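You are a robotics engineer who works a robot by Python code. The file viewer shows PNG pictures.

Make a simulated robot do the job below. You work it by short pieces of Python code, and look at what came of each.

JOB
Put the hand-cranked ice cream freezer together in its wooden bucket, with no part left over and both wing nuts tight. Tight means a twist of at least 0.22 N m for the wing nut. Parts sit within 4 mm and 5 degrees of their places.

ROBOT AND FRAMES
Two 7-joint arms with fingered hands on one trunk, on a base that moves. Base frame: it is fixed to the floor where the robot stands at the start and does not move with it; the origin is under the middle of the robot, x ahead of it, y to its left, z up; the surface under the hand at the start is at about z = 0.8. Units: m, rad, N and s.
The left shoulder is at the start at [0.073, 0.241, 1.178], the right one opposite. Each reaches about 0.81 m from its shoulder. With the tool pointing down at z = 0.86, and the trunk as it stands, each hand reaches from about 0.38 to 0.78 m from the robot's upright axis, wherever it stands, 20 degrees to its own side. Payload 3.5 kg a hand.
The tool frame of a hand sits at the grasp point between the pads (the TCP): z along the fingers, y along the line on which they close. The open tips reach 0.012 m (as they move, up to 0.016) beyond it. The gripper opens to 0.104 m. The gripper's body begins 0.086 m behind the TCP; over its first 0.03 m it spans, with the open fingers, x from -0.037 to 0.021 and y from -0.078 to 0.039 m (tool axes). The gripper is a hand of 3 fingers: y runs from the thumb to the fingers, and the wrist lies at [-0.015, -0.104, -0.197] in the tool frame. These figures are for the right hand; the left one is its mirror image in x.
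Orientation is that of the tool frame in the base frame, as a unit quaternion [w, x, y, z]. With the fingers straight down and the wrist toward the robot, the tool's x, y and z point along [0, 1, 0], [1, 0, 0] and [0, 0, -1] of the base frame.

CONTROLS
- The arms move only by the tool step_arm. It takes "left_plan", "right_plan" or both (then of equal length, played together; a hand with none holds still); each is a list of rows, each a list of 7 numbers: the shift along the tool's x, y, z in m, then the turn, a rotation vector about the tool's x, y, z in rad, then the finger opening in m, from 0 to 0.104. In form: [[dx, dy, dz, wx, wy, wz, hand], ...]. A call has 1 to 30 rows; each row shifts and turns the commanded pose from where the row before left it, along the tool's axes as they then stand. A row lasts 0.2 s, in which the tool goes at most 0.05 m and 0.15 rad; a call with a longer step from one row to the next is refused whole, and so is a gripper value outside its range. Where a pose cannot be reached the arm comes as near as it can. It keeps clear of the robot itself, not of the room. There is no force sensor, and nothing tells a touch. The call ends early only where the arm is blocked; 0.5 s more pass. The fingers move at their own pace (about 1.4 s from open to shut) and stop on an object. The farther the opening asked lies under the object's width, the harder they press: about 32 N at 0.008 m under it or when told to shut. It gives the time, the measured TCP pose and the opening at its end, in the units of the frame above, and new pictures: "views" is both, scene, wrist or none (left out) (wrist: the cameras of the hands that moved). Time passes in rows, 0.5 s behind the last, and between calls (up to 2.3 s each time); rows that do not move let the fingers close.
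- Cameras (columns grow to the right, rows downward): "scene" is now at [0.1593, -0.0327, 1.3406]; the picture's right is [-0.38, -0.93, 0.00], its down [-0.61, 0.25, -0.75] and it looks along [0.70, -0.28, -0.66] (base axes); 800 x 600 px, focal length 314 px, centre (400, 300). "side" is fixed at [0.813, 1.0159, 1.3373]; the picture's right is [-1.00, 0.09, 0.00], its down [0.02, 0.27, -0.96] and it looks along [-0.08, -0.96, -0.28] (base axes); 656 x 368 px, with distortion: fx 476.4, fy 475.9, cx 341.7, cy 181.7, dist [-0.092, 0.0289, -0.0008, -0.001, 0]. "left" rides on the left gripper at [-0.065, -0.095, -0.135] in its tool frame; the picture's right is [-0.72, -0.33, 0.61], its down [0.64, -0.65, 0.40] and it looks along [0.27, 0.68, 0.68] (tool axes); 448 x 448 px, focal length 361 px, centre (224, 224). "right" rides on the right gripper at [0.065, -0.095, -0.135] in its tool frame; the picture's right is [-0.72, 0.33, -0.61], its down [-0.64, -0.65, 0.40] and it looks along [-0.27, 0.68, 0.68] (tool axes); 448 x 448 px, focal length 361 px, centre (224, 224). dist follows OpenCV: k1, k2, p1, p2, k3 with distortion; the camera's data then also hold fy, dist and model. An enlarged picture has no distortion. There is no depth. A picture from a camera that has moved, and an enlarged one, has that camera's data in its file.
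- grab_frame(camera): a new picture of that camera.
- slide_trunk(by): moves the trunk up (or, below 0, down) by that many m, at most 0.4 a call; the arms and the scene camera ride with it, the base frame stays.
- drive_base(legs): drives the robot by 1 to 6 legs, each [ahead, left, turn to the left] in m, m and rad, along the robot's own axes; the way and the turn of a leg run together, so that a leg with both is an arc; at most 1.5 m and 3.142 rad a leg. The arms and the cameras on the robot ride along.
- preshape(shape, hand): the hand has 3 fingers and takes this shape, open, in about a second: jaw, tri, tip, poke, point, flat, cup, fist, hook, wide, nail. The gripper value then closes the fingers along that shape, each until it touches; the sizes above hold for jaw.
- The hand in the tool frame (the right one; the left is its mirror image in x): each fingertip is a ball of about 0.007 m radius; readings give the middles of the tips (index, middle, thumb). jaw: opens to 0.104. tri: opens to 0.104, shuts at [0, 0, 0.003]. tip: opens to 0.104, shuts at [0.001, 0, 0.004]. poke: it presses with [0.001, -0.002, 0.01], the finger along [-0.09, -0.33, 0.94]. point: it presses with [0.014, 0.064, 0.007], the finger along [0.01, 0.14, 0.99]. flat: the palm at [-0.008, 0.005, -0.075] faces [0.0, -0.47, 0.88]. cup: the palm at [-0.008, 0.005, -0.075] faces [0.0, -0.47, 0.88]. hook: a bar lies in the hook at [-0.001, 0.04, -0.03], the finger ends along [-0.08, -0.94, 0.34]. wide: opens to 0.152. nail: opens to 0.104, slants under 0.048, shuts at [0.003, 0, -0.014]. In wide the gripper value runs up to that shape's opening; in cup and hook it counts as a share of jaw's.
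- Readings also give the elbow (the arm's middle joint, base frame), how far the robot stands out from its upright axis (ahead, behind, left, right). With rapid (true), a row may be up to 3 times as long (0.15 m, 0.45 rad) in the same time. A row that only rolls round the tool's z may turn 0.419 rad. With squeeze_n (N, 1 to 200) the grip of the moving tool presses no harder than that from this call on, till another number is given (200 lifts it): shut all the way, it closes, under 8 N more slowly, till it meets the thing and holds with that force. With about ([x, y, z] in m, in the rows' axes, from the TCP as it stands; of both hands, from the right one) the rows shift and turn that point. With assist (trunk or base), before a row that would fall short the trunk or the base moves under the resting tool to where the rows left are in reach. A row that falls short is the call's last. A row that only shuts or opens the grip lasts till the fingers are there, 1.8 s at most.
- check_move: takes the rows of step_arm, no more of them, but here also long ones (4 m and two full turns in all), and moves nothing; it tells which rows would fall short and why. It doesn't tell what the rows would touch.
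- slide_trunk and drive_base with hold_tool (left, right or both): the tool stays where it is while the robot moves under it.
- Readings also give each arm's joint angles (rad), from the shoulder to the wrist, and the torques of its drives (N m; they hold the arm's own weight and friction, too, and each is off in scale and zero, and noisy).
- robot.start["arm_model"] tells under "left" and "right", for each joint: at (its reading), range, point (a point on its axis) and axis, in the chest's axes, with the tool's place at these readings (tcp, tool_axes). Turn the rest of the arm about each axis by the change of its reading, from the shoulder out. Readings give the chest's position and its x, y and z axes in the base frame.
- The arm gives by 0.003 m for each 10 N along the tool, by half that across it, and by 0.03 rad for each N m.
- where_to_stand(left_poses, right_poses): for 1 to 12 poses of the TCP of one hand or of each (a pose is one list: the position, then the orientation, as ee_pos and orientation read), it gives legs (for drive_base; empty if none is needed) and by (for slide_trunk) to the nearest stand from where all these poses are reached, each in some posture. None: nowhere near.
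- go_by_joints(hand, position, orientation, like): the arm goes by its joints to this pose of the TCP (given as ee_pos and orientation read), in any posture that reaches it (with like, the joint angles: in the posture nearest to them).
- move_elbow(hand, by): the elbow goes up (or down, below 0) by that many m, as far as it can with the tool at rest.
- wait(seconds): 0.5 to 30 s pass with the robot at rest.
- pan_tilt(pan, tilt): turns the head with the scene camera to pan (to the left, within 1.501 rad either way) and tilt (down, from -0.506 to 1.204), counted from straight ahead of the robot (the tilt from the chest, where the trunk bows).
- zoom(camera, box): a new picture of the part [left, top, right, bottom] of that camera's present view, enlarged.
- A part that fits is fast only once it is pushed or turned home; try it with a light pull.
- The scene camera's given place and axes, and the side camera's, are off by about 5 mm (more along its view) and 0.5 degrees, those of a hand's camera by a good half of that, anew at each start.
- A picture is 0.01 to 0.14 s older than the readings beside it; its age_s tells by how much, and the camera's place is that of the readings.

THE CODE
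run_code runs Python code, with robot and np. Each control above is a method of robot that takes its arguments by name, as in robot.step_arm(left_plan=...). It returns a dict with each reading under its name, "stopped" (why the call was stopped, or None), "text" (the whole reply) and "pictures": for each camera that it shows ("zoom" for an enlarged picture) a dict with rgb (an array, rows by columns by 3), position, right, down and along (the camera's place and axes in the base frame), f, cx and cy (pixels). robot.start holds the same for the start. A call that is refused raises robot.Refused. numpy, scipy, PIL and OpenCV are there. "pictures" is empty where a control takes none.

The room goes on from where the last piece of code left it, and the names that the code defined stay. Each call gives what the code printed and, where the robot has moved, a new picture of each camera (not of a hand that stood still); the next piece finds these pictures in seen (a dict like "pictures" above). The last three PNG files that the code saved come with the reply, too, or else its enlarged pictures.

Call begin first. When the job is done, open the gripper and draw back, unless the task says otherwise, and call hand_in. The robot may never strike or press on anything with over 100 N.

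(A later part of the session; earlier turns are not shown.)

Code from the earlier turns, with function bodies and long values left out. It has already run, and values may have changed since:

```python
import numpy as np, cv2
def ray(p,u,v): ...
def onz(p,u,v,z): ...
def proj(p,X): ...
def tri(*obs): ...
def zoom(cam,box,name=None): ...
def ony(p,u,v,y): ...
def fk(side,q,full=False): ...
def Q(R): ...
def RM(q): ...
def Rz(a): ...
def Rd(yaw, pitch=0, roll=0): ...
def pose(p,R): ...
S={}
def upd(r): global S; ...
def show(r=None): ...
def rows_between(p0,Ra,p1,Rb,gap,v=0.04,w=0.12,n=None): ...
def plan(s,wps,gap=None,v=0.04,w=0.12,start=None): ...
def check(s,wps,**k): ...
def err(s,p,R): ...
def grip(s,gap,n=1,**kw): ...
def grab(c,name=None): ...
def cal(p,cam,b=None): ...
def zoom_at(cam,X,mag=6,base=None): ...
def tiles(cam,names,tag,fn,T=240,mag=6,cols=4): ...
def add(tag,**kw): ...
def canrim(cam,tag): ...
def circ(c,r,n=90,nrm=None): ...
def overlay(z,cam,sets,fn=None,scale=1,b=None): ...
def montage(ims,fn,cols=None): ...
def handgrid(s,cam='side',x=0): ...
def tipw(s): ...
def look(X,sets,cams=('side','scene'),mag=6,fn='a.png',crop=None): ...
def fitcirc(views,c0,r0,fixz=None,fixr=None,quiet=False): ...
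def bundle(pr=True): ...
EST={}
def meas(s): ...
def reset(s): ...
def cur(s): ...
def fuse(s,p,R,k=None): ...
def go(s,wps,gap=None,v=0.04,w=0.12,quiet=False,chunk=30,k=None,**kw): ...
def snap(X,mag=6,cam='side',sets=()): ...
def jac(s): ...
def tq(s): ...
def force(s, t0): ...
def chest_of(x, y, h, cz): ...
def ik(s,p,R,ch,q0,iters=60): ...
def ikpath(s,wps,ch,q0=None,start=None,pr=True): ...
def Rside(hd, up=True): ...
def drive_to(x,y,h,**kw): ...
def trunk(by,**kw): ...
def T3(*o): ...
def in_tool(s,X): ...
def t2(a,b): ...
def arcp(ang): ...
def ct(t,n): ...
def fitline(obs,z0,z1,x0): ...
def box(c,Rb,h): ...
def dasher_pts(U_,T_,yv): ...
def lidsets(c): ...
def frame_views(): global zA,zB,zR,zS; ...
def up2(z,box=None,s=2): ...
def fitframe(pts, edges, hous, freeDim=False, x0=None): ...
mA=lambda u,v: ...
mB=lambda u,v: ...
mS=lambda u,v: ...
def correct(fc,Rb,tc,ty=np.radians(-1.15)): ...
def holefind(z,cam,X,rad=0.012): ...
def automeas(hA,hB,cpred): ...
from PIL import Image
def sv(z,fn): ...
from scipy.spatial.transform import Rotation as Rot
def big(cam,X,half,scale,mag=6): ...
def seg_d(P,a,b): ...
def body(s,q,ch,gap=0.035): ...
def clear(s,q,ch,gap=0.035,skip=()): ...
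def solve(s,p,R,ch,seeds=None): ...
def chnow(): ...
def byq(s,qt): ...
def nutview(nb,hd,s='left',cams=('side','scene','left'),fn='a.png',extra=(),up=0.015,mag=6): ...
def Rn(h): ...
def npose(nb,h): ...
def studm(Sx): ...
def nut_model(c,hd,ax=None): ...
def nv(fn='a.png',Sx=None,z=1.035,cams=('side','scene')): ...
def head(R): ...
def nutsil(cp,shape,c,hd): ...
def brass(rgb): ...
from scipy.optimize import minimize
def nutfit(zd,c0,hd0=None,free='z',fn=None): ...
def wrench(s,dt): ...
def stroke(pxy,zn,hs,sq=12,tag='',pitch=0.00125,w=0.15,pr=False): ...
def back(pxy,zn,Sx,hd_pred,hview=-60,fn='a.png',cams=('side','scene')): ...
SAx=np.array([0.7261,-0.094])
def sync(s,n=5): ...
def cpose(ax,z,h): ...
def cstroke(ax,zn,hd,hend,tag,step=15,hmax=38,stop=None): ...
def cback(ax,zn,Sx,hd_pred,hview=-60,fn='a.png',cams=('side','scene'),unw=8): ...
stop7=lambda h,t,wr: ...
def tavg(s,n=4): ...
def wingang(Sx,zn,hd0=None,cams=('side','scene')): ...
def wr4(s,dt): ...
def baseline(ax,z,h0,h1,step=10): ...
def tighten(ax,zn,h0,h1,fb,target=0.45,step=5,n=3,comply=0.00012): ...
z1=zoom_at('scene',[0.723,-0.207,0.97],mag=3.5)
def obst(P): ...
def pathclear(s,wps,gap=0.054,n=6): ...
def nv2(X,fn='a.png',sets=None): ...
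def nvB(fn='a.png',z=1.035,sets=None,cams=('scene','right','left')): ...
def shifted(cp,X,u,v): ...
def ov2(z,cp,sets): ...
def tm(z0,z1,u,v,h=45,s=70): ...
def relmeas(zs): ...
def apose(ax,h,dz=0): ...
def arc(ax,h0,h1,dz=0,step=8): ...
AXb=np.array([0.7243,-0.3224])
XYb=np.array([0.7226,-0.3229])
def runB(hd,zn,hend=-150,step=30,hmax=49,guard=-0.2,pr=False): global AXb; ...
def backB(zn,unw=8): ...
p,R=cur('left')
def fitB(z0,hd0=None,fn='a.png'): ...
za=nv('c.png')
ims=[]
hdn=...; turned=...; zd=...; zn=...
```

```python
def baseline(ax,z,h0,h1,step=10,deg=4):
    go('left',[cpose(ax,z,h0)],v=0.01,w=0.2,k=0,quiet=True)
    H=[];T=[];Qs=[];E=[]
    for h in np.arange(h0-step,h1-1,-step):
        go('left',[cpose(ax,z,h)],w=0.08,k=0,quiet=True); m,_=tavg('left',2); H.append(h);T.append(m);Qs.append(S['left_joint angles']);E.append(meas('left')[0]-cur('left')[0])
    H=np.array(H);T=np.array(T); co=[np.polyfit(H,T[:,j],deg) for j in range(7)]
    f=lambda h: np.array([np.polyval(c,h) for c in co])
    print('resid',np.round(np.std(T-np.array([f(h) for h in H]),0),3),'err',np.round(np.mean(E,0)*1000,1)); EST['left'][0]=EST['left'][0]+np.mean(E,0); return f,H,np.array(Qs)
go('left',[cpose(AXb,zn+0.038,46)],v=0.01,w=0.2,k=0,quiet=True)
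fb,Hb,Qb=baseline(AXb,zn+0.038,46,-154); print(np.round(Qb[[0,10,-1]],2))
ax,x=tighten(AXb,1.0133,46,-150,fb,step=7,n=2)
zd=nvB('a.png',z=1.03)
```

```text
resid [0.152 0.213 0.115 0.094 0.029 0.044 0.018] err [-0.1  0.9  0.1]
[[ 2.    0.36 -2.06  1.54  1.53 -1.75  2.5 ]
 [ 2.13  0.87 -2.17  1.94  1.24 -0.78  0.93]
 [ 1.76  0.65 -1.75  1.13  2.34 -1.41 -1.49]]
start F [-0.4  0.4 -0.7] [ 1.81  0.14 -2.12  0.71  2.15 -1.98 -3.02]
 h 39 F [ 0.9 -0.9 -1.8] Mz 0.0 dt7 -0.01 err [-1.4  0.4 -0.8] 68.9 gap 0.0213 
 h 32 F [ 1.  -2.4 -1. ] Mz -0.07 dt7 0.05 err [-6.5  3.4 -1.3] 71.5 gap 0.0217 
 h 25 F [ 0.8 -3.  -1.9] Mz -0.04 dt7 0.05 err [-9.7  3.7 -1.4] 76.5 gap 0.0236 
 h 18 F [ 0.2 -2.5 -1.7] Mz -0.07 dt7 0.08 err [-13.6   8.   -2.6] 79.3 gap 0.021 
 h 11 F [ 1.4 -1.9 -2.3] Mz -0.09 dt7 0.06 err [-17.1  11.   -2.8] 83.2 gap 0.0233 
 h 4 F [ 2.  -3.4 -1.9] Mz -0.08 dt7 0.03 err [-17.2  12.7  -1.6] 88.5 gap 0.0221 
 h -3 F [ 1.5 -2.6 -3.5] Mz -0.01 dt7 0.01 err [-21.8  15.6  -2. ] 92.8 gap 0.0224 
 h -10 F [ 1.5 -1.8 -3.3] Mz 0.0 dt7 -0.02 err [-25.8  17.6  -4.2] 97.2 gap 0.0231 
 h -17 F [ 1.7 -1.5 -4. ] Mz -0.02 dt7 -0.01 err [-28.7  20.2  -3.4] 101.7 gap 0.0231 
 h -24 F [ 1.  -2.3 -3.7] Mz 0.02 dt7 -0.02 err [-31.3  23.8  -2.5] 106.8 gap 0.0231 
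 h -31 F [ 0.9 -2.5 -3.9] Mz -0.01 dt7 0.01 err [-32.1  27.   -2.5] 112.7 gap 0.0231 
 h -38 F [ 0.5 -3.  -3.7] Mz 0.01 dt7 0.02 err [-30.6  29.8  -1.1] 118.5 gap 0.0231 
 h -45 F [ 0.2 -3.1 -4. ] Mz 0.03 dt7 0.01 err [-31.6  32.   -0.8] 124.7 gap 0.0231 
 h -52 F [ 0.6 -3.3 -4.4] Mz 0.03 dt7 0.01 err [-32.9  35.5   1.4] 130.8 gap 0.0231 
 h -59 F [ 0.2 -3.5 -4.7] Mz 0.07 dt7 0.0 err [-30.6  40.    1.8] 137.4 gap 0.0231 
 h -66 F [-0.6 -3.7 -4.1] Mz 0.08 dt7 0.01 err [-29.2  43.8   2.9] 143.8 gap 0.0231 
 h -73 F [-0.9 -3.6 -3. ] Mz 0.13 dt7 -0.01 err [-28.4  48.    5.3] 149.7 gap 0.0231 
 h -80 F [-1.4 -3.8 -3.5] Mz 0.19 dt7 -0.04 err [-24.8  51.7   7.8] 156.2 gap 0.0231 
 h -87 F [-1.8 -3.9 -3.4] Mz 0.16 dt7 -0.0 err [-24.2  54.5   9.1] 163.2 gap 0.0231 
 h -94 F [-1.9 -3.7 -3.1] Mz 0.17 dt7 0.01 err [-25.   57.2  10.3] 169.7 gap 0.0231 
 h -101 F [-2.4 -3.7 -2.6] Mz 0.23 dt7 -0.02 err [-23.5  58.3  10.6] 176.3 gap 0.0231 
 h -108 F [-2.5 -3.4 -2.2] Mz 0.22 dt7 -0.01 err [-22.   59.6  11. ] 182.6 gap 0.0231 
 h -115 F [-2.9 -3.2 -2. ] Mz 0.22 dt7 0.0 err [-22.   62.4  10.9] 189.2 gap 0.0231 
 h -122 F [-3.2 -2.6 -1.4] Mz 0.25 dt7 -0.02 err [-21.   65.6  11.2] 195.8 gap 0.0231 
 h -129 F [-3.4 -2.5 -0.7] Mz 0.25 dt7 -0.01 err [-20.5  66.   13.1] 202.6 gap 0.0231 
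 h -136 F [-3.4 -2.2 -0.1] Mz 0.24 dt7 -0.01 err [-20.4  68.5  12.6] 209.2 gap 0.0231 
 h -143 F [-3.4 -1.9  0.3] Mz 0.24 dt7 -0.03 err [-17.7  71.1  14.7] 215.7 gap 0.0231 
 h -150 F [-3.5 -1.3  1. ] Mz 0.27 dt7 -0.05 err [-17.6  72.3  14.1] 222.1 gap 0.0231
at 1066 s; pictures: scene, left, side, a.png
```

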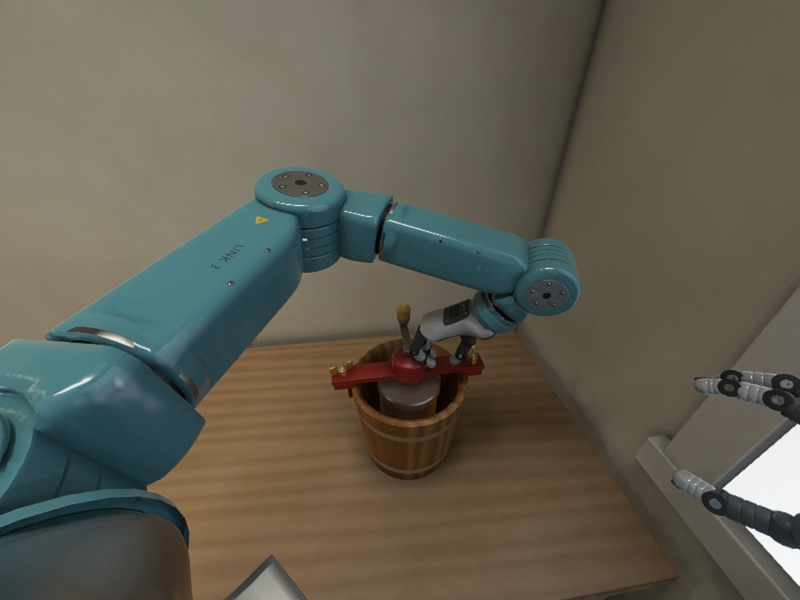

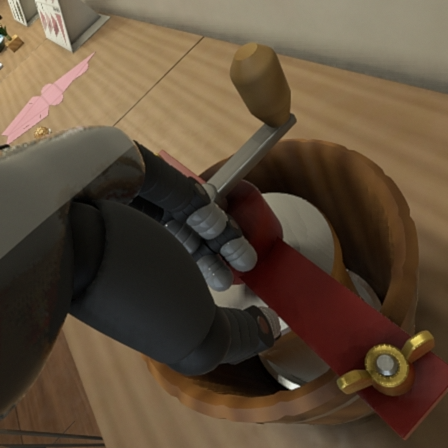

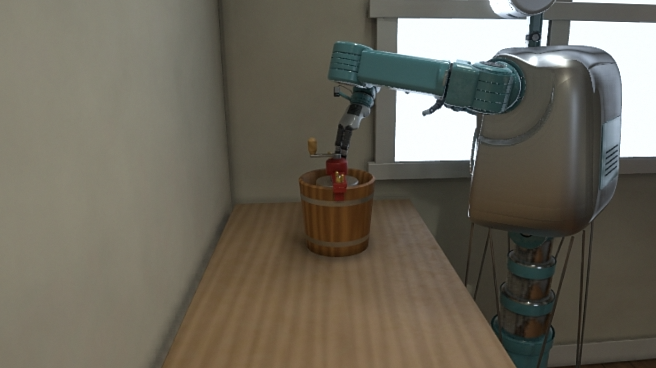

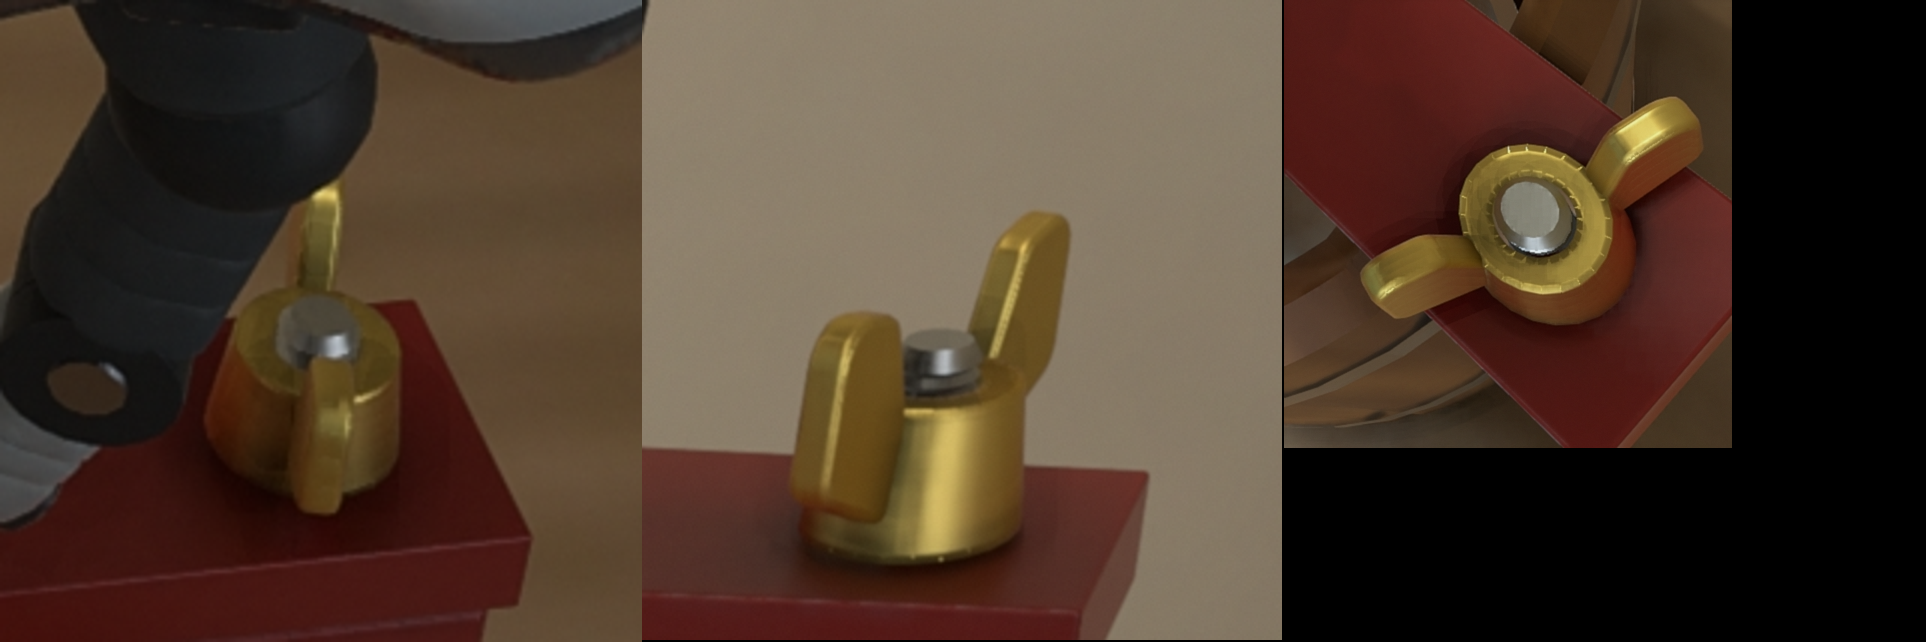

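```python
reset('left'); p,R=cur('left'); print(p,head(R),R[:,2],S['left_joint angles'],S['left_elbow'],clear('left',S['left_joint angles'],chnow(),0.023))
wps=[(p+[0,-0.008,0.02],Rz(np.radians(3))@R),(p+[0.0,-0.02,0.06],Rz(np.radians(12))@R),(np.array([0.72,-0.31,1.10]),Rd(120)),(np.array([0.724,-0.322,1.09]),Rd(180)),(np.array([0.724,-0.322,1.08]),Rd(-120))]
pathclear('left',wps,gap=0.023); rr=check('left',wps)
```

```text
[ 0.7065 -0.2617  1.0454] 72.14091806735787 [ 0.1764 -0.0699 -0.9818] [1.848, 0.483, -1.852, 1.667, 1.599, -2.009, -3.014] [0.7007, -0.0766, 1.2894] [(-0.007, 'housing', 'fing'), (0.003, 'crank', 'fing')]
[ 0.706 -0.27   1.065] ikerr 0.0031 elb [ 0.694 -0.087  1.309] [(-0.004, 'housing', 'fing'), (-0.001, 'housing', 'fing'), (0.003, 'housing', 'fing')]
[ 0.706 -0.282  1.105] ikerr 0.0011 elb [ 0.673 -0.104  1.346] [(0.02, 'housing', 'fing'), (0.024, 'crank', 'fing'), (0.026, 'housing', 'fing')]
[ 0.72 -0.31  1.1 ] ikerr 0.0002 elb [ 0.637 -0.158  1.332] [(0.055, 'housing', 'fing'), (0.058, 'housing', 'fing'), (0.059, 'crank', 'fing')]
[ 0.724 -0.322  1.09 ] ikerr 0.0002 elb [ 0.679 -0.105  1.329] [(0.073, 'housing', 'fing'), (0.076, 'housing', 'fing'), (0.08, 'crank', 'fing')]
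[ 0.724 -0.322  1.08 ] ikerr 0.0001 elb [0.695 0.003 1.383] [(0.068, 'crank', 'thumb'), (0.07, 'crank', 'thumb'), (0.071, 'bar', 'fing')]
every row is in reach
left fingertips at the last pose, as now bent (base frame): [[0.71, -0.335, 1.076], [0.725, -0.343, 1.077], [0.733, -0.307, 1.077]]
at 1066 s; pictures: scene, side
```

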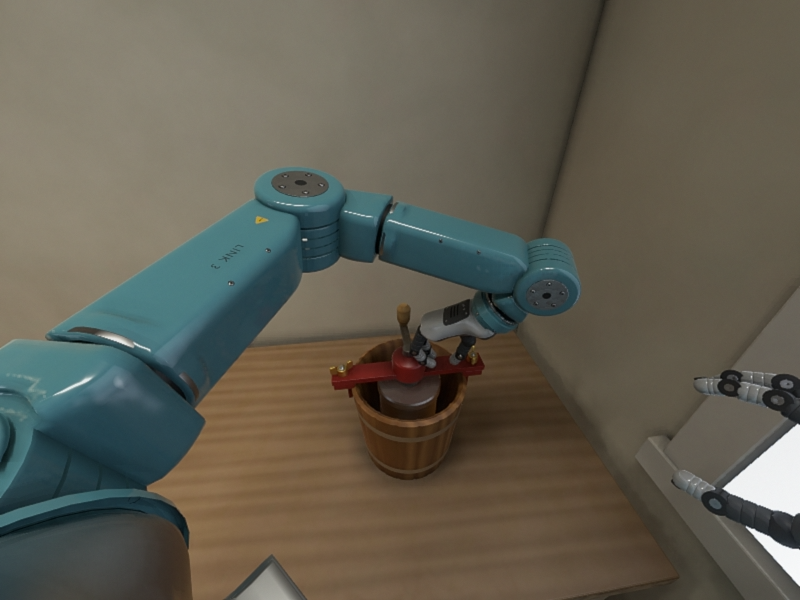

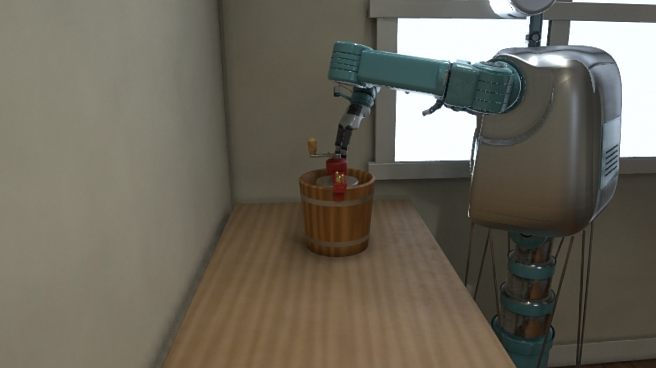

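```python
def gog(wps,tol=0.008,**kw):
    for w_ in wps:
        r=go('left',[w_],k=0,quiet=True,**kw); pm,Rm=meas('left'); p,R=cur('left')
        e=np.linalg.norm(pm-p); a=np.degrees(Rot.from_matrix(Rm@R.T).magnitude())
        if e>tol or a>3.5 or r['stopped']:
            reset('left'); raise RuntimeError('tracking %.4f %.1f %s %s'%(e,a,r['stopped'],S['left_joint angles']))
    return r
def turn_to(ax,z,h1,w=0.2):
    h=head(cur('left')[1]); h=(h+200)%360-200; n=max(1,int(np.ceil(abs(h1-h)/70)))
    gog([cpose(ax,z,h+(h1-h)*i/n) for i in range(1,n+1)],v=0.01,w=w)
for w_ in wps:
    gog([w_],v=0.01,w=0.1,tol=0.012); print(np.round(meas('left')[0],3),round(head(meas('left')[1])),S['left_joint angles'],S['left_elbow'])
upd(robot.move_elbow(hand='left',by=-0.1)); sync('left',5)
turn_to(AXb,1.06,-90); print(S['left_joint angles'],S['left_elbow'])
hdn,zf,zd=fitB(1.0137,162)
za=nv('c.png'); print(nutfit(za,[*SAx,1.013],110))
z1=zoom_at('scene',[0.723,-0.207,1.0],mag=3.5); sv(z1,'b.png')
```

```text
[ 0.707 -0.269  1.067] 75 [1.906, 0.445, -1.874, 1.604, 1.672, -2.019, -2.998] [0.6932, -0.0857, 1.3069]
[ 0.706 -0.281  1.106] 84 [2.044, 0.354, -1.981, 1.44, 1.866, -2.011, -2.978] [0.6741, -0.1051, 1.3464]
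[ 0.719 -0.31   1.101] 120 [2.004, 0.145, -2.323, 0.759, 2.435, -2.021, -2.948] [0.6461, -0.1538, 1.3273]
[ 0.725 -0.322  1.092] -180 [1.899, 0.424, -1.995, 0.836, 2.539, -1.733, -1.958] [0.6924, -0.0905, 1.3035]
[ 0.725 -0.321  1.083] -120 [2.072, 0.829, -2.072, 1.536, 2.335, -0.913, -0.876] [0.7219, 0.0292, 1.3245]
sync [ 0.7244 -0.3219  1.0799] sd [0.6 0.3 0.2]
Traceback (most recent call last):
  File "code177", line 14, in <module>
    turn_to(AXb,1.06,-90); print(S['left_joint angles'],S['left_elbow'])
    ~~~~~~~^^^^^^^^^^^^^^
  File "code177", line 10, in turn_to
    gog([cpose(ax,z,h+(h1-h)*i/n) for i in range(1,n+1)],v=0.01,w=w)
    ~~~^^^^^^^^^^^^^^^^^^^^^^^^^^^^^^^^^^^^^^^^^^^^^^^^^^^^^^^^^^^^^
  File "code177", line 3, in gog
    r=go('left',[w_],k=0,quiet=True,**kw); pm,Rm=meas('left'); p,R=cur('left')
  File "code21", line 17, in go
    r=upd(robot.step_arm(**{s+'_plan':rows[i:i+chunk]},**kw))
          ~~~~~~~~~~~~~~^^^^^^^^^^^^^^^^^^^^^^^^^^^^^^^^^^^^
Refused: row 1 steps farther than a row can; nothing moved
at 1081 s; pictures: scene, left, side
```

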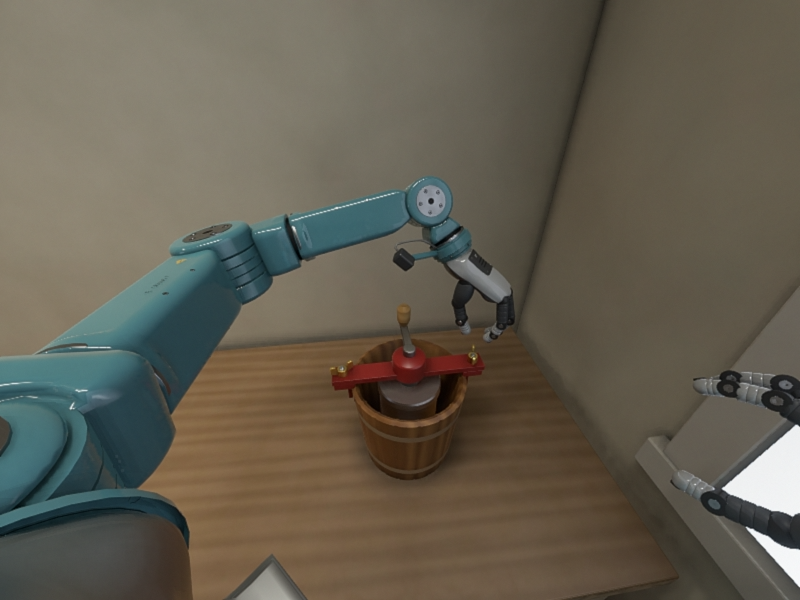

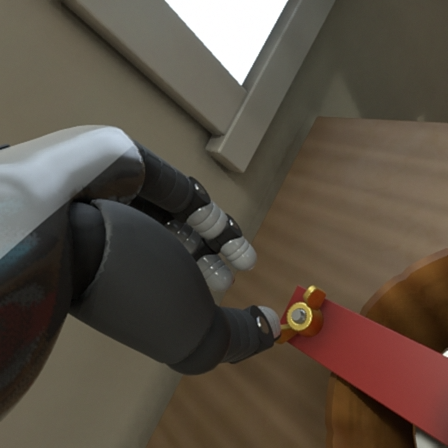

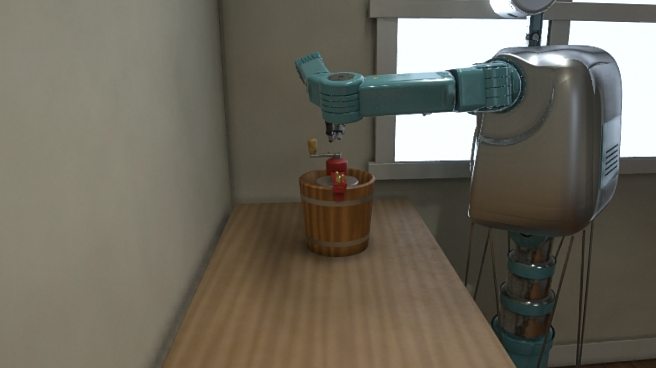

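```python
def turn_to(ax,z,h1,w=0.13):
    h=head(cur('left')[1]); h=(h+200)%360-200; n=max(1,int(np.ceil(abs(h1-h)/70)))
    gog([cpose(ax,z,h+(h1-h)*i/n) for i in range(1,n+1)],v=0.01,w=w)
turn_to(AXb,1.06,-90); print(S['left_joint angles'],S['left_elbow'])
hdn,zf,zd=fitB(1.0137,162)
za=nv('c.png'); print(nutfit(za,[*SAx,1.013],110))
z1=zoom_at('scene',[0.723,-0.207,1.0],mag=3.5); sv(z1,'b.png')
```

```text
[1.531, 0.958, -1.365, 1.784, 1.471, -1.037, 0.075] [0.7297, 0.0569, 1.2287]
NUT hd 161.0 z 1.0136 dy -0.2 iou 0.38
Traceback (most recent call last):
  File "code178", line 5, in <module>
    hdn,zf,zd=fitB(1.0137,162)
              ~~~~^^^^^^^^^^^^
  File "code172", line 11, in fitB
    assert 1.012<z<1.0195 and -r.fun>0.4 and abs(r.x[2])<2.5,'bad fit'
           ^^^^^^^^^^^^^^^^^^^^^^^^^^^^^^^^^^^^^^^^^^^^^^^^^
AssertionError: bad fit
at 1082 s; pictures: scene, left, side, a.png
```

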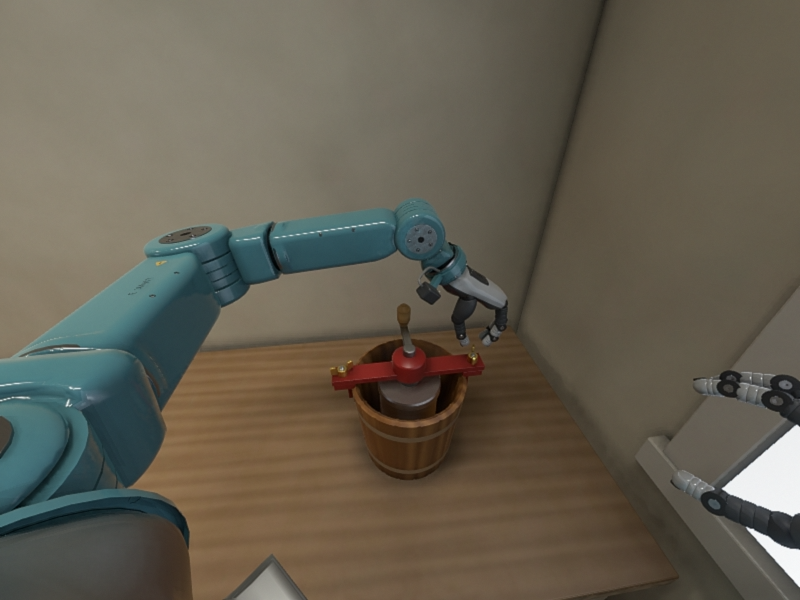

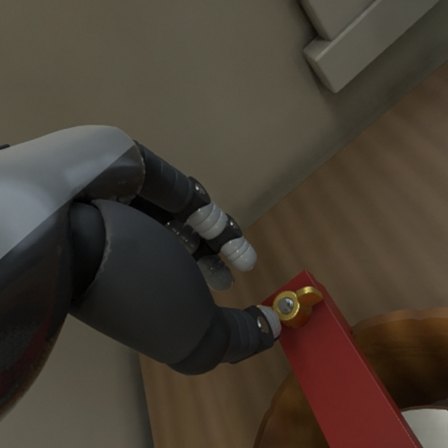

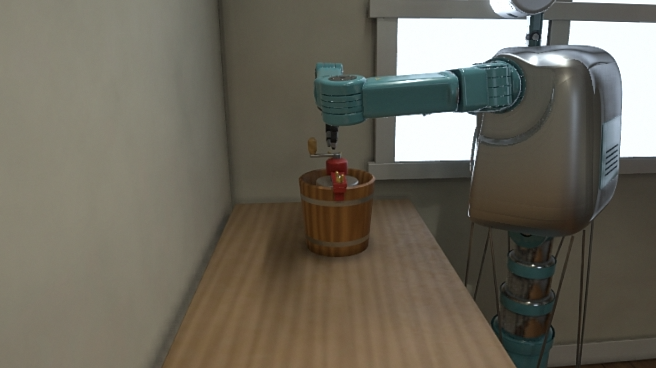

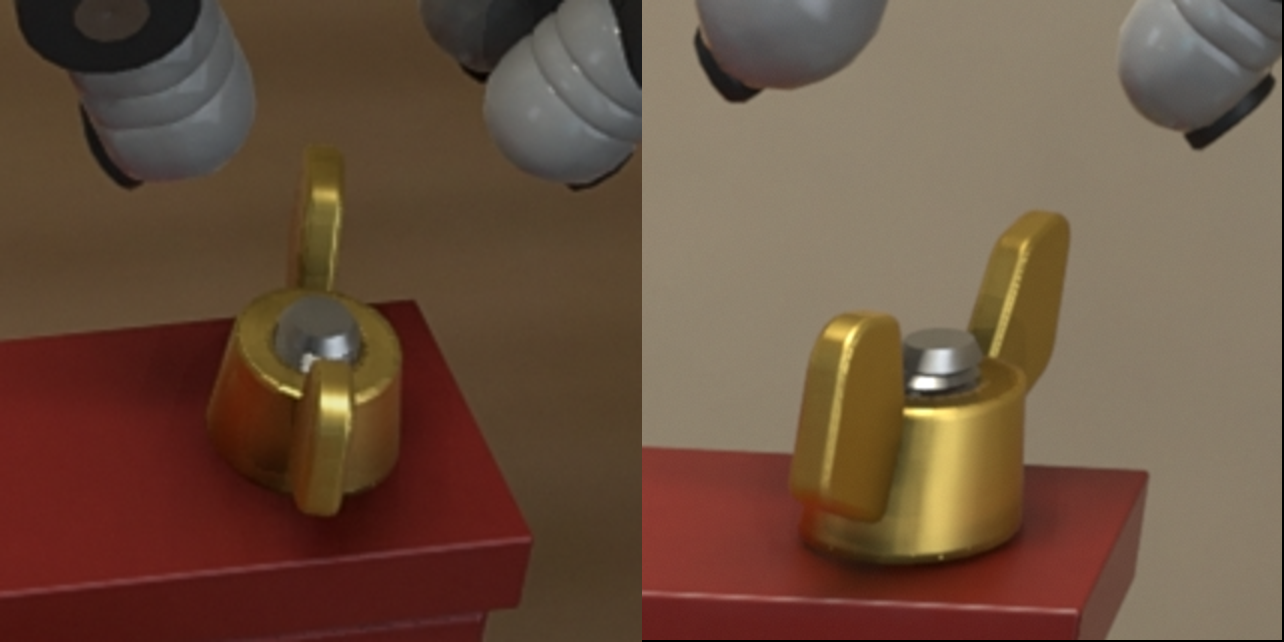

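```python
hdn=161.0; zn=1.0135
def baseline(ax,z,h0,h1,step=10,deg=4):
    turn_to(ax,z,h0)
    H=[];T=[];Qs=[];E=[]
    for h in np.arange(h0-step,h1-1,-step):
        gog([cpose(ax,z,h)],w=0.08); m,_=tavg('left',2); H.append(h);T.append(m);Qs.append(S['left_joint angles']);E.append(meas('left')[0]-cur('left')[0])
    H=np.array(H);T=np.array(T); co=[np.polyfit(H,T[:,j],deg) for j in range(7)]
    f=lambda h: np.array([np.polyval(c,h) for c in co])
    print('resid',np.round(np.std(T-np.array([f(h) for h in H]),0),3),'err',np.round(np.mean(E,0)*1000,1)); EST['left'][0]=EST['left'][0]+np.mean(E,0); return f,H,np.array(Qs)
def tighten(ax,zn,h0,h1,fb,target=0.45,step=5,n=3,comply=0.00012):
    ax=np.array(ax,float); ax0=ax.copy()
    turn_to(ax,zn+0.037,h0); t0=tq('left')
    gog([cpose(ax,zn+0.018,h0)],v=0.008)
    f=force('left',t0); print('start F',np.round(f,1),np.round(S['left_joint angles'],2))
    if f[2]>5: return ax,None
    for h in np.arange(h0-step,h1-1,-step):
        r=gog([cpose(ax,zn+0.018,h)],w=0.05); m,_=tavg('left',n); x,sd=wr4('left',m-fb(h))
        print(' h',h,'F',np.round(x[:3],1),'Mz',round(x[5],2),'dt7',round((m-fb(h))[6],2),'err',np.round((meas('left')[0]-cur('left')[0])*1000,1),round(head(meas('left')[1])-h,1),'gap',S['left_finger_gap'])
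        if x[5]>target or np.linalg.norm(x[:3])>10: break
        if np.linalg.norm(x[:2])>1.5: ax=ax0+np.clip(ax-ax0+np.clip(comply*x[:2],-0.0006,0.0006),-0.0025,0.0025)
    return ax,x
fb,Hb,Qb=baseline(AXb,zn+0.037,36,-154); print(np.round(Qb[[0,10,-1]],2))
ax,x=tighten(AXb,1.0133,36,-153,fb,step=7,n=2)
zd=nvB('a.png',z=1.03)
```

```text
resid [0.182 0.271 0.121 0.129 0.025 0.054 0.014] err [ 0.3 -0.4  0.5]
[[ 1.88  0.44 -1.86  1.63  1.32 -1.85  2.39]
 [ 1.98  0.93 -1.98  1.89  1.34 -0.8   0.61]
 [ 1.71  0.65 -1.66  1.12  2.27 -1.44 -1.46]]
start F [ 0.1  0.5 -0.8] [ 1.9   0.36 -2.    1.5   1.46 -1.79  2.52]
 h 29 F [-0.8 -0.3  0.7] Mz 0.04 dt7 -0.01 err [ 0.6 -1.7 -1.1] 0.7 gap 0.0231
 h 22 F [-0.3  0.4  0.9] Mz -0.04 dt7 0.03 err [ 0.2 -0.9  0.3] 0.6 gap 0.0231
 h 15 F [0.4 0.4 0.4] Mz 0.02 dt7 -0.02 err [ 1.9 -1.   0.1] 0.8 gap 0.0207
 h 8 F [ 0.5 -0.  -0.7] Mz -0.0 dt7 -0.01 err [ 1.3 -0.9 -0.5] 0.9 gap 0.0213
 h 1 F [-0.   0.  -0.6] Mz 0.03 dt7 -0.02 err [ 1.2 -1.3  0.4] 0.6 gap 0.022
 h -6 F [-0.6  0.2 -0.5] Mz -0.02 dt7 0.03 err [ 2.   0.  -0.9] 0.7 gap 0.0232
 h -13 F [-0.3 -0.6 -1. ] Mz 0.0 dt7 -0.01 err [ 1.8 -0.2 -0.3] 0.7 gap 0.0184
 h -20 F [-0.2 -1.5 -1.1] Mz 0.06 dt7 -0.09 err [ 1.2  0.3 -0.7] 0.6 gap 0.0213
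 h -27 F [-1.1 -0.5  0.1] Mz -0.01 dt7 -0.02 err [ 1.5 -0.8 -0.9] 0.8 gap 0.0197
 h -34 F [-1.4 -1.6 -2.1] Mz 0.03 dt7 -0.07 err [ 0.1 -0.5  0.7] 0.7 gap 0.019
 h -41 F [-1.3 -0.3 -0.4] Mz 0.04 dt7 -0.06 err [ 0.4  0.  -0.4] 0.8 gap 0.0218
 h -48 F [-0.4 -0.4 -0. ] Mz 0.0 dt7 -0.02 err [ 0.2 -0.2 -0.1] 0.8 gap 0.0194
 h -55 F [-1.  -0.7  0.3] Mz 0.04 dt7 -0.07 err [ 0.2 -0.  -0.7] 0.7 gap 0.0212
 h -62 F [-0.1  1.1  0.5] Mz -0.0 dt7 0.02 err [-1.3 -1.  -0.1] 0.9 gap 0.0203
 h -69 F [-0.7  0.9  0.6] Mz 0.03 dt7 -0.03 err [-1.4 -0.9 -0.3] 0.8 gap 0.0225
 h -76 F [-0.4  0.7  0.6] Mz 0.01 dt7 -0.02 err [-1.4 -0.4 -0.4] 0.6 gap 0.0211
 h -83 F [-0.8  0.4 -0.1] Mz 0.06 dt7 -0.06 err [ 0.9 -0.3  0. ] 0.9 gap 0.0198
 h -90 F [-1.1  1.6  1.1] Mz 0.03 dt7 -0.05 err [ 0.7 -0.  -0.1] 0.7 gap 0.0212
 h -97 F [-0.7  0.7  0.8] Mz 0.05 dt7 -0.06 err [-0.3  0.3  0.4] 0.5 gap 0.0189
 h -104 F [0.6 0.1 0.9] Mz 0.08 dt7 -0.04 err [-0.8  0.8  0.2] 0.6 gap 0.0204
 h -111 F [ 0.2 -0.2  0. ] Mz 0.01 dt7 0.0 err [-0.3  0.9  0.2] 0.8 gap 0.0206
 h -118 F [0.4 0.4 0.1] Mz 0.01 dt7 0.0 err [ 0.1 -0.4  0.7] 0.7 gap 0.0204
 h -125 F [-0.   1.4  0.4] Mz 0.07 dt7 -0.06 err [ 1.2 -0.5  0.1] 0.8 gap 0.0213
 h -132 F [0.2 0.8 0.9] Mz 0.09 dt7 -0.08 err [-0.5 -0.3 -1. ] 0.5 gap 0.0231
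 h -139 F [-0.5  0.2  0. ] Mz 0.08 dt7 -0.08 err [-0.2  0.7  1.3] 0.8 gap 0.0224
 h -146 F [ 0.2 -0.  -0.1] Mz 0.06 dt7 -0.04 err [0.1 0.8 1.5] 0.9 gap 0.0214
 h -153 F [ 0.5 -0.3  0.6] Mz 0.03 dt7 -0.02 err [-0.1  0.1  0.1] 0.9 gap 0.0209
at 1168 s; pictures: scene, left, side, a.png
```

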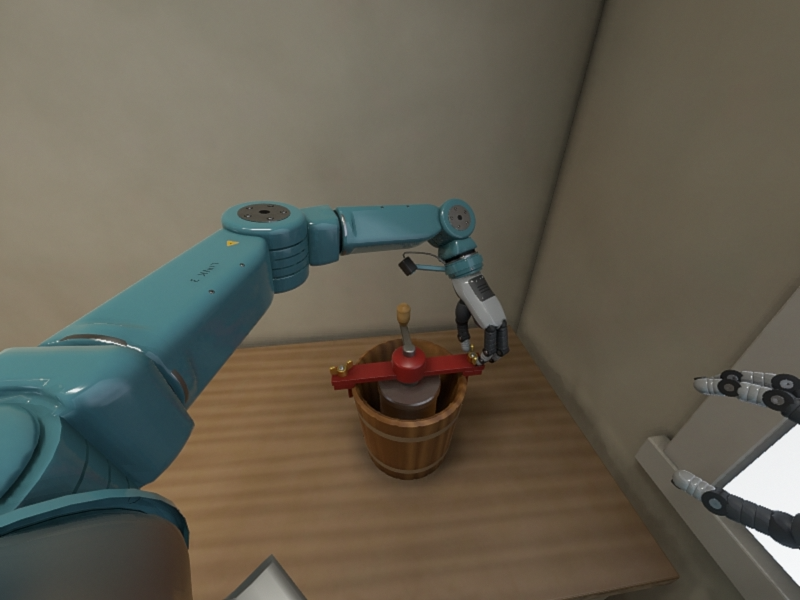

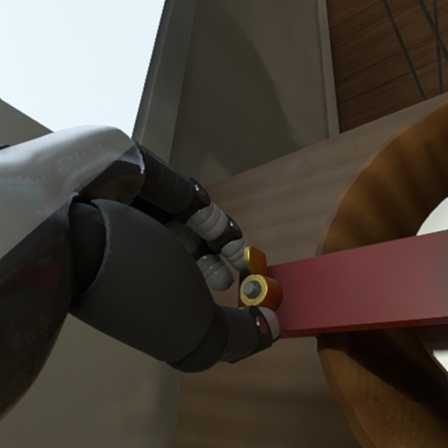

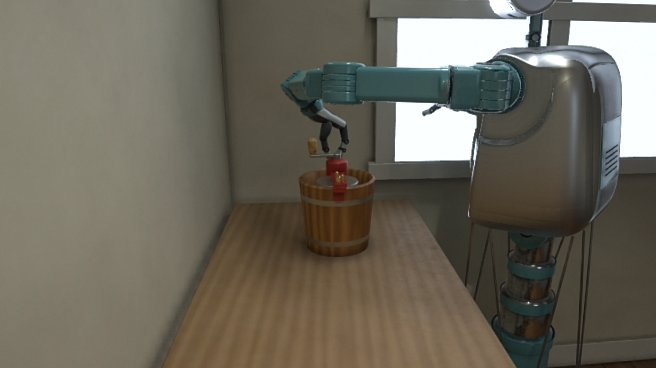

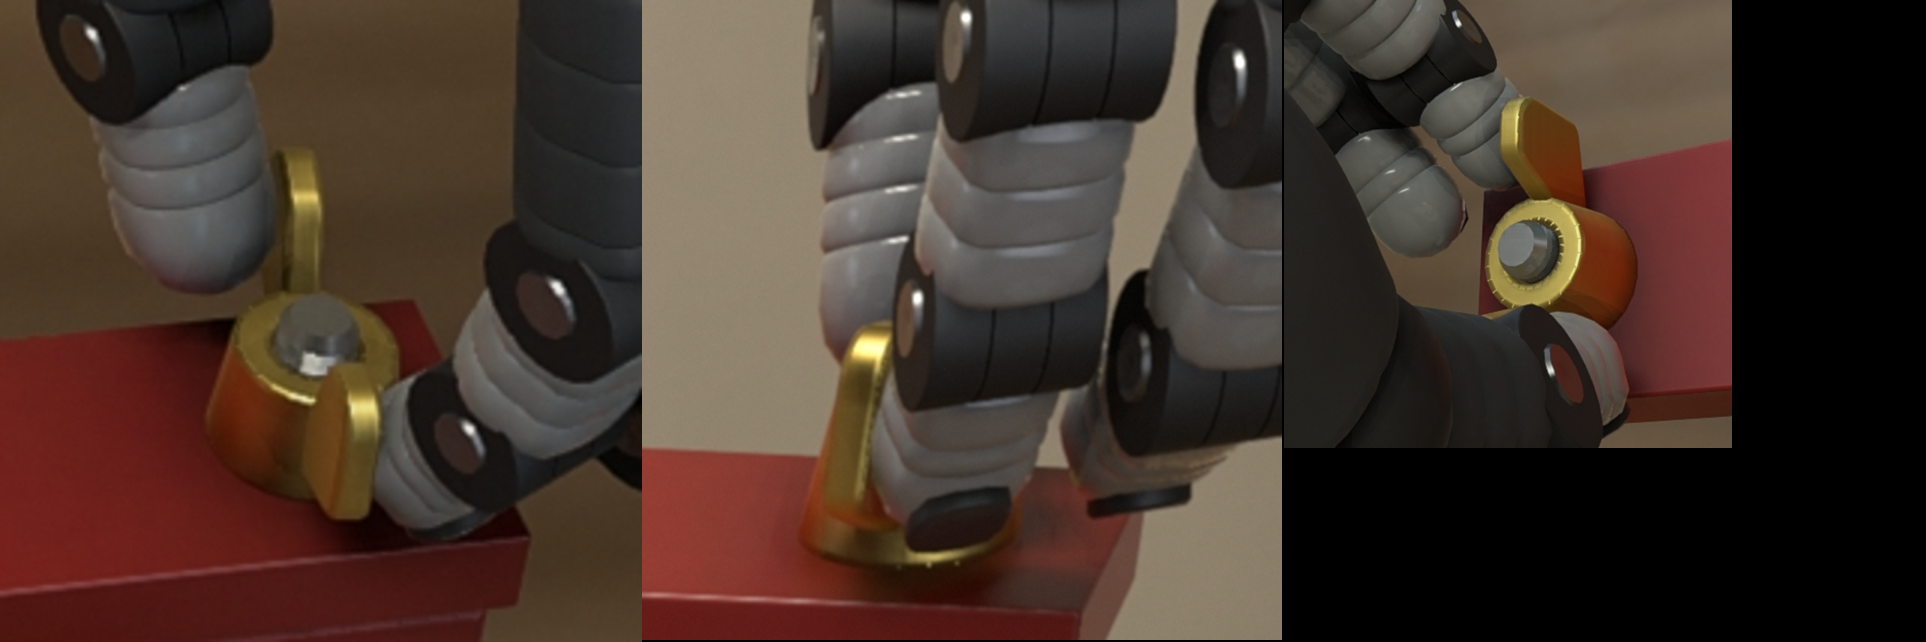

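```python
p,R=cur('left')
gog([cpose(AXb,p[2],-145),cpose(AXb,1.055,-145)],v=0.01,w=0.1)
turn_to(AXb,1.055,-90)
try: hdn,zf,zd=fitB(1.0132,170)
except AssertionError as e: print(e); hdn=170.0
h0=round(hdn+52-180); print(h0); assert 30<h0<48
fb,Hb,Qb=baseline(AXb,1.0505,h0,-110,deg=3); print(np.round(Qb[[0,7,-1]],2))
ax,x=tighten(AXb,1.0131,h0,-110,fb,step=5,n=3,target=0.46)
zd=nvB('a.png',z=1.03)
```

```text
NUT hd 170.9 z 1.013 dy -0.3 iou 0.45
43
resid [0.201 0.28  0.107 0.13  0.032 0.023 0.018] err [ 0.8 -0.  -0.2]
[[ 1.99  0.36 -2.05  1.54  1.51 -1.76  2.49]
 [ 2.08  0.76 -2.09  1.98  1.08 -1.16  1.55]
 [ 1.91  0.9  -1.93  1.64  2.   -0.8  -0.47]]
start F [-0.5  0.4  0.1] [ 1.9   0.32 -2.    1.43  1.53 -1.82  2.6 ]
 h 38 F [-0.2 -0.2 -0.3] Mz 0.06 dt7 -0.02 err [-0.8  0.1  1.1] 1.1 gap 0.021
 h 33 F [-0.  -0.1 -0.2] Mz 0.02 dt7 -0.01 err [-0.4 -0.3  0.7] 0.8 gap 0.021
 h 28 F [ 0.4  0.6 -0.3] Mz 0.07 dt7 -0.03 err [ 0.  -1.1  0.1] 1.1 gap 0.0209
 h 23 F [ 0.5  1.7 -0.7] Mz 0.04 dt7 0.02 err [ 0.5 -0.6  0.6] 1.1 gap 0.0197
 h 18 F [ 0.7  1.4 -0. ] Mz 0.03 dt7 -0.0 err [ 0.4 -0.3  0.1] 1.1 gap 0.0228
 h 13 F [ 0.7  0.5 -0.5] Mz 0.02 dt7 -0.01 err [-0.4 -0.4 -0.3] 1.1 gap 0.0214
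 h 8 F [0.4 0.  0.2] Mz 0.06 dt7 -0.06 err [-0.4 -0.3 -0.2] 1.0 gap 0.0208
 h 3 F [-0.6  0.1 -0.1] Mz 0.04 dt7 -0.02 err [-0.1 -1.6  0.1] 1.1 gap 0.0212
 h -2 F [-0.3 -0.6  0.2] Mz 0.07 dt7 -0.09 err [-0.8 -1.3  0.1] 1.3 gap 0.0212
 h -7 F [-0.1 -1.5 -0.4] Mz 0.06 dt7 -0.1 err [-0.9 -1.1  0.3] 1.3 gap 0.0209
 h -12 F [ 0.3 -1.  -0.4] Mz 0.11 dt7 -0.12 err [-1.3 -1.3  0.4] 1.3 gap 0.0203
 h -17 F [ 1.7  0.7 -1.2] Mz 0.12 dt7 -0.05 err [-1.3 -1.   0.6] 1.0 gap 0.0209
 h -22 F [ 1.8 -0.1 -0.2] Mz 0.11 dt7 -0.08 err [-1.7 -1.   0.5] 1.2 gap 0.0213
 h -27 F [-0.1  0.1 -0.3] Mz 0.15 dt7 -0.11 err [-0.8 -0.7  1.3] 1.3 gap 0.0192
 h -32 F [ 0.1 -0.5 -0.4] Mz 0.17 dt7 -0.15 err [-1.5 -0.3  1.1] 1.1 gap 0.0201
 h -37 F [ 1.4 -0.3  0.5] Mz 0.17 dt7 -0.13 err [-2.1  0.8 -0.3] 1.1 gap 0.0218
 h -42 F [ 0.6  0.  -0.1] Mz 0.15 dt7 -0.1 err [-1.5 -0.1  0.2] 1.0 gap 0.0216
 h -47 F [ 0.3  1.  -1.9] Mz 0.18 dt7 -0.07 err [-1.6 -0.4  0.6] 1.2 gap 0.0204
 h -52 F [ 1.2  1.2 -1.1] Mz 0.22 dt7 -0.1 err [-1.7  0.2  0.1] 1.5 gap 0.0209
 h -57 F [ 1.1  1.4 -2.9] Mz 0.25 dt7 -0.09 err [-0.2  1.3  0.6] 1.4 gap 0.0222
 h -62 F [-1.   0.7 -0.9] Mz 0.3 dt7 -0.23 err [-0.4  1.5  0.7] 1.3 gap 0.0206
 h -67 F [-2.4  0.2 -0.5] Mz 0.3 dt7 -0.29 err [-0.1  1.8  0.8] 1.7 gap 0.02
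 h -72 F [-0.6  1.8 -0.8] Mz 0.36 dt7 -0.26 err [-1.1 -1.5  1.3] 1.6 gap 0.0196
 h -77 F [-1.7  2.4 -1. ] Mz 0.39 dt7 -0.3 err [-0.8 -1.6  1.2] 1.5 gap 0.0207
 h -82 F [-2.   1.9 -0.9] Mz 0.39 dt7 -0.33 err [-0.5 -1.1  1.1] 1.8 gap 0.0215
 h -87 F [ 1.2 -0.2  2.5] Mz 0.42 dt7 -0.32 err [-0.6 -2.5  0.9] 1.5 gap 0.021
 h -92 F [ 1.8 -1.6  2.6] Mz 0.48 dt7 -0.37 err [-0.5 -2.3  0.9] 1.5 gap 0.0212
at 1256 s; pictures: scene, left, side, a.png
```

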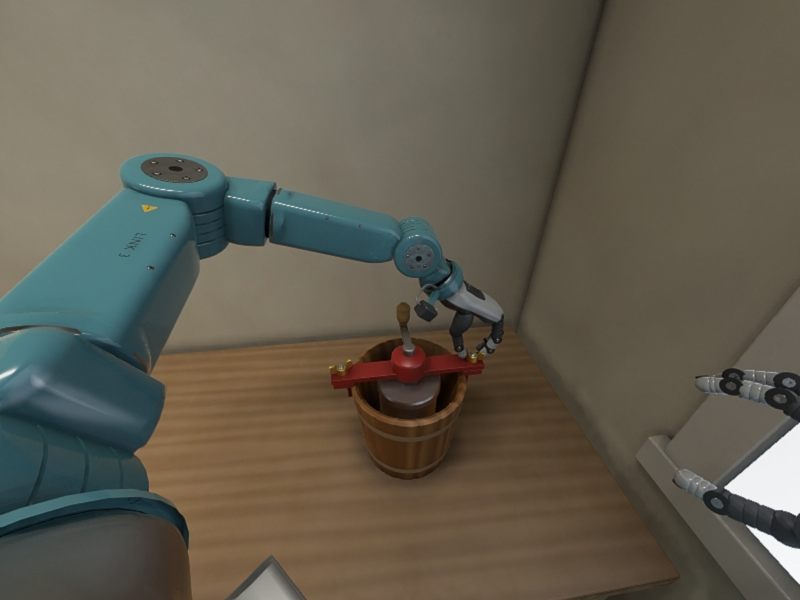

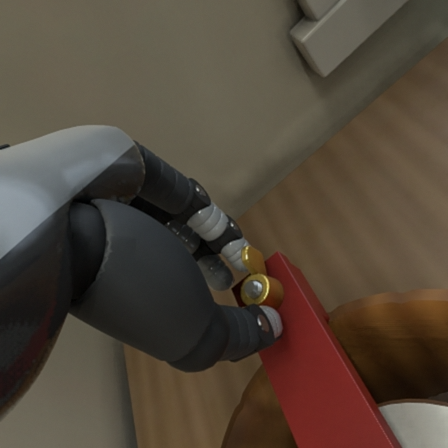

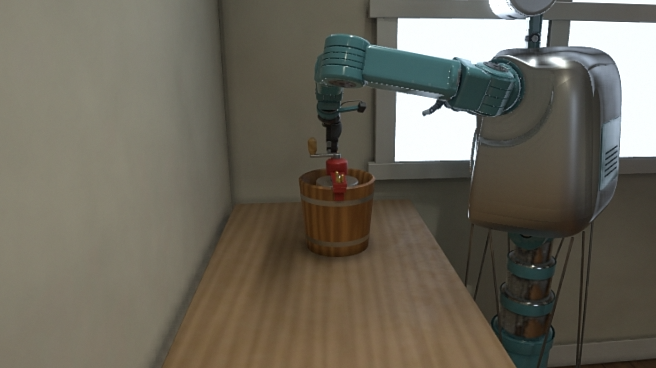

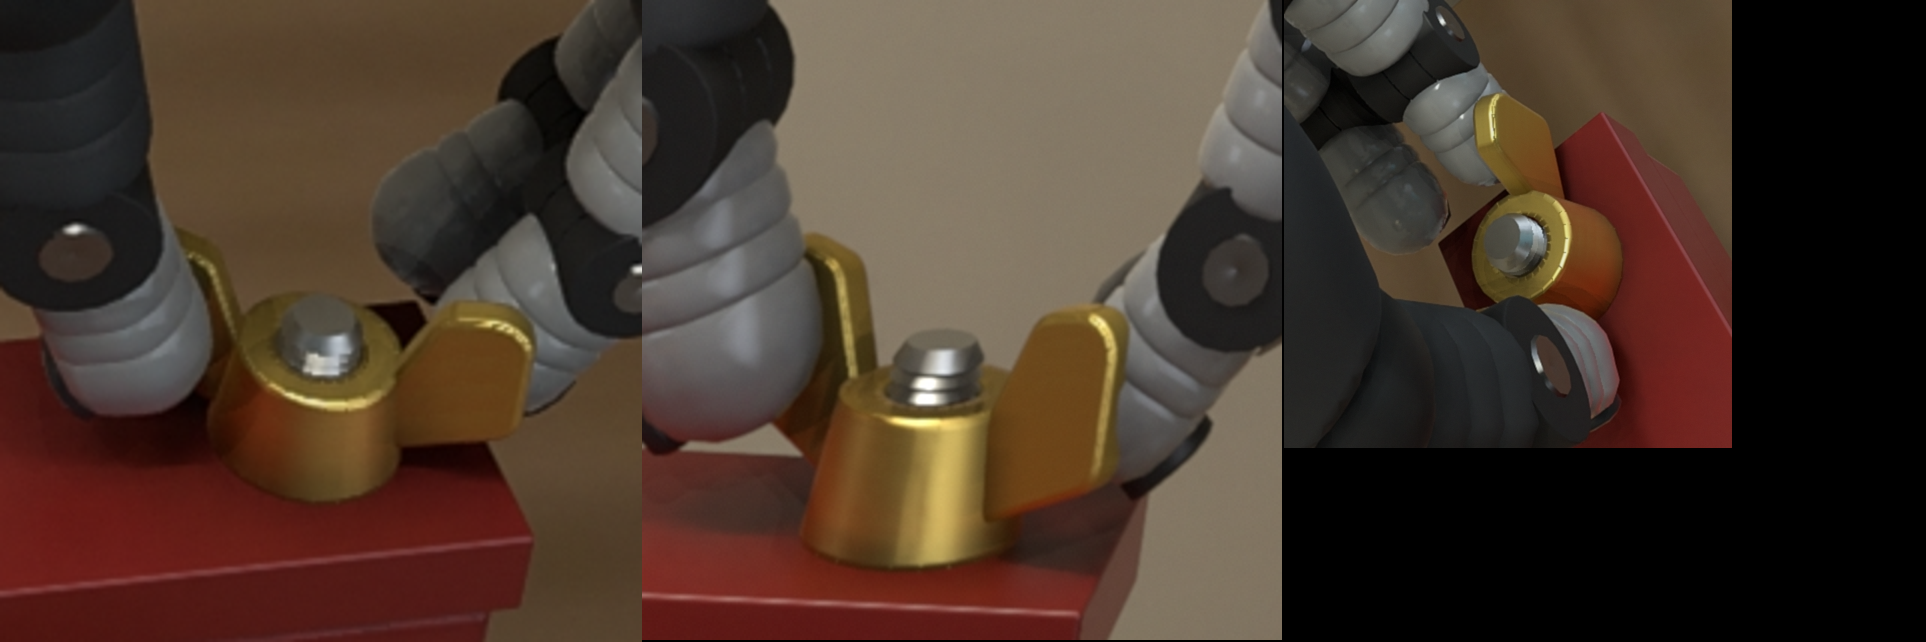

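```python
p,R=cur('left')
gog([cpose(ax,p[2],-78),cpose(ax,1.052,-78),cpose(ax,1.052,-92)],v=0.01,w=0.08)
m,_=tavg('left',5); print('unloaded',np.round(wr4('left',m-fb(-92))[0],2))
gog([cpose(ax,1.075,-92)],v=0.01)
try: hdB,zf,zd=fitB(1.0128,None)
except AssertionError as e: print(e)
za=nv('c.png'); print(nutfit(za,[*SAx,1.013],110))
```

```text
unloaded [ 0.03 -0.01  0.01  0.01 -0.01  0.04]
NUT hd 60.7 z 1.0126 dy -0.7 iou 0.43
(np.float64(110.35671555784111), array([ 0.7269, -0.094 ,  1.013 ]), np.float64(0.4442927649767351))
at 1264 s; pictures: scene, left, side, a.png, c.png
```

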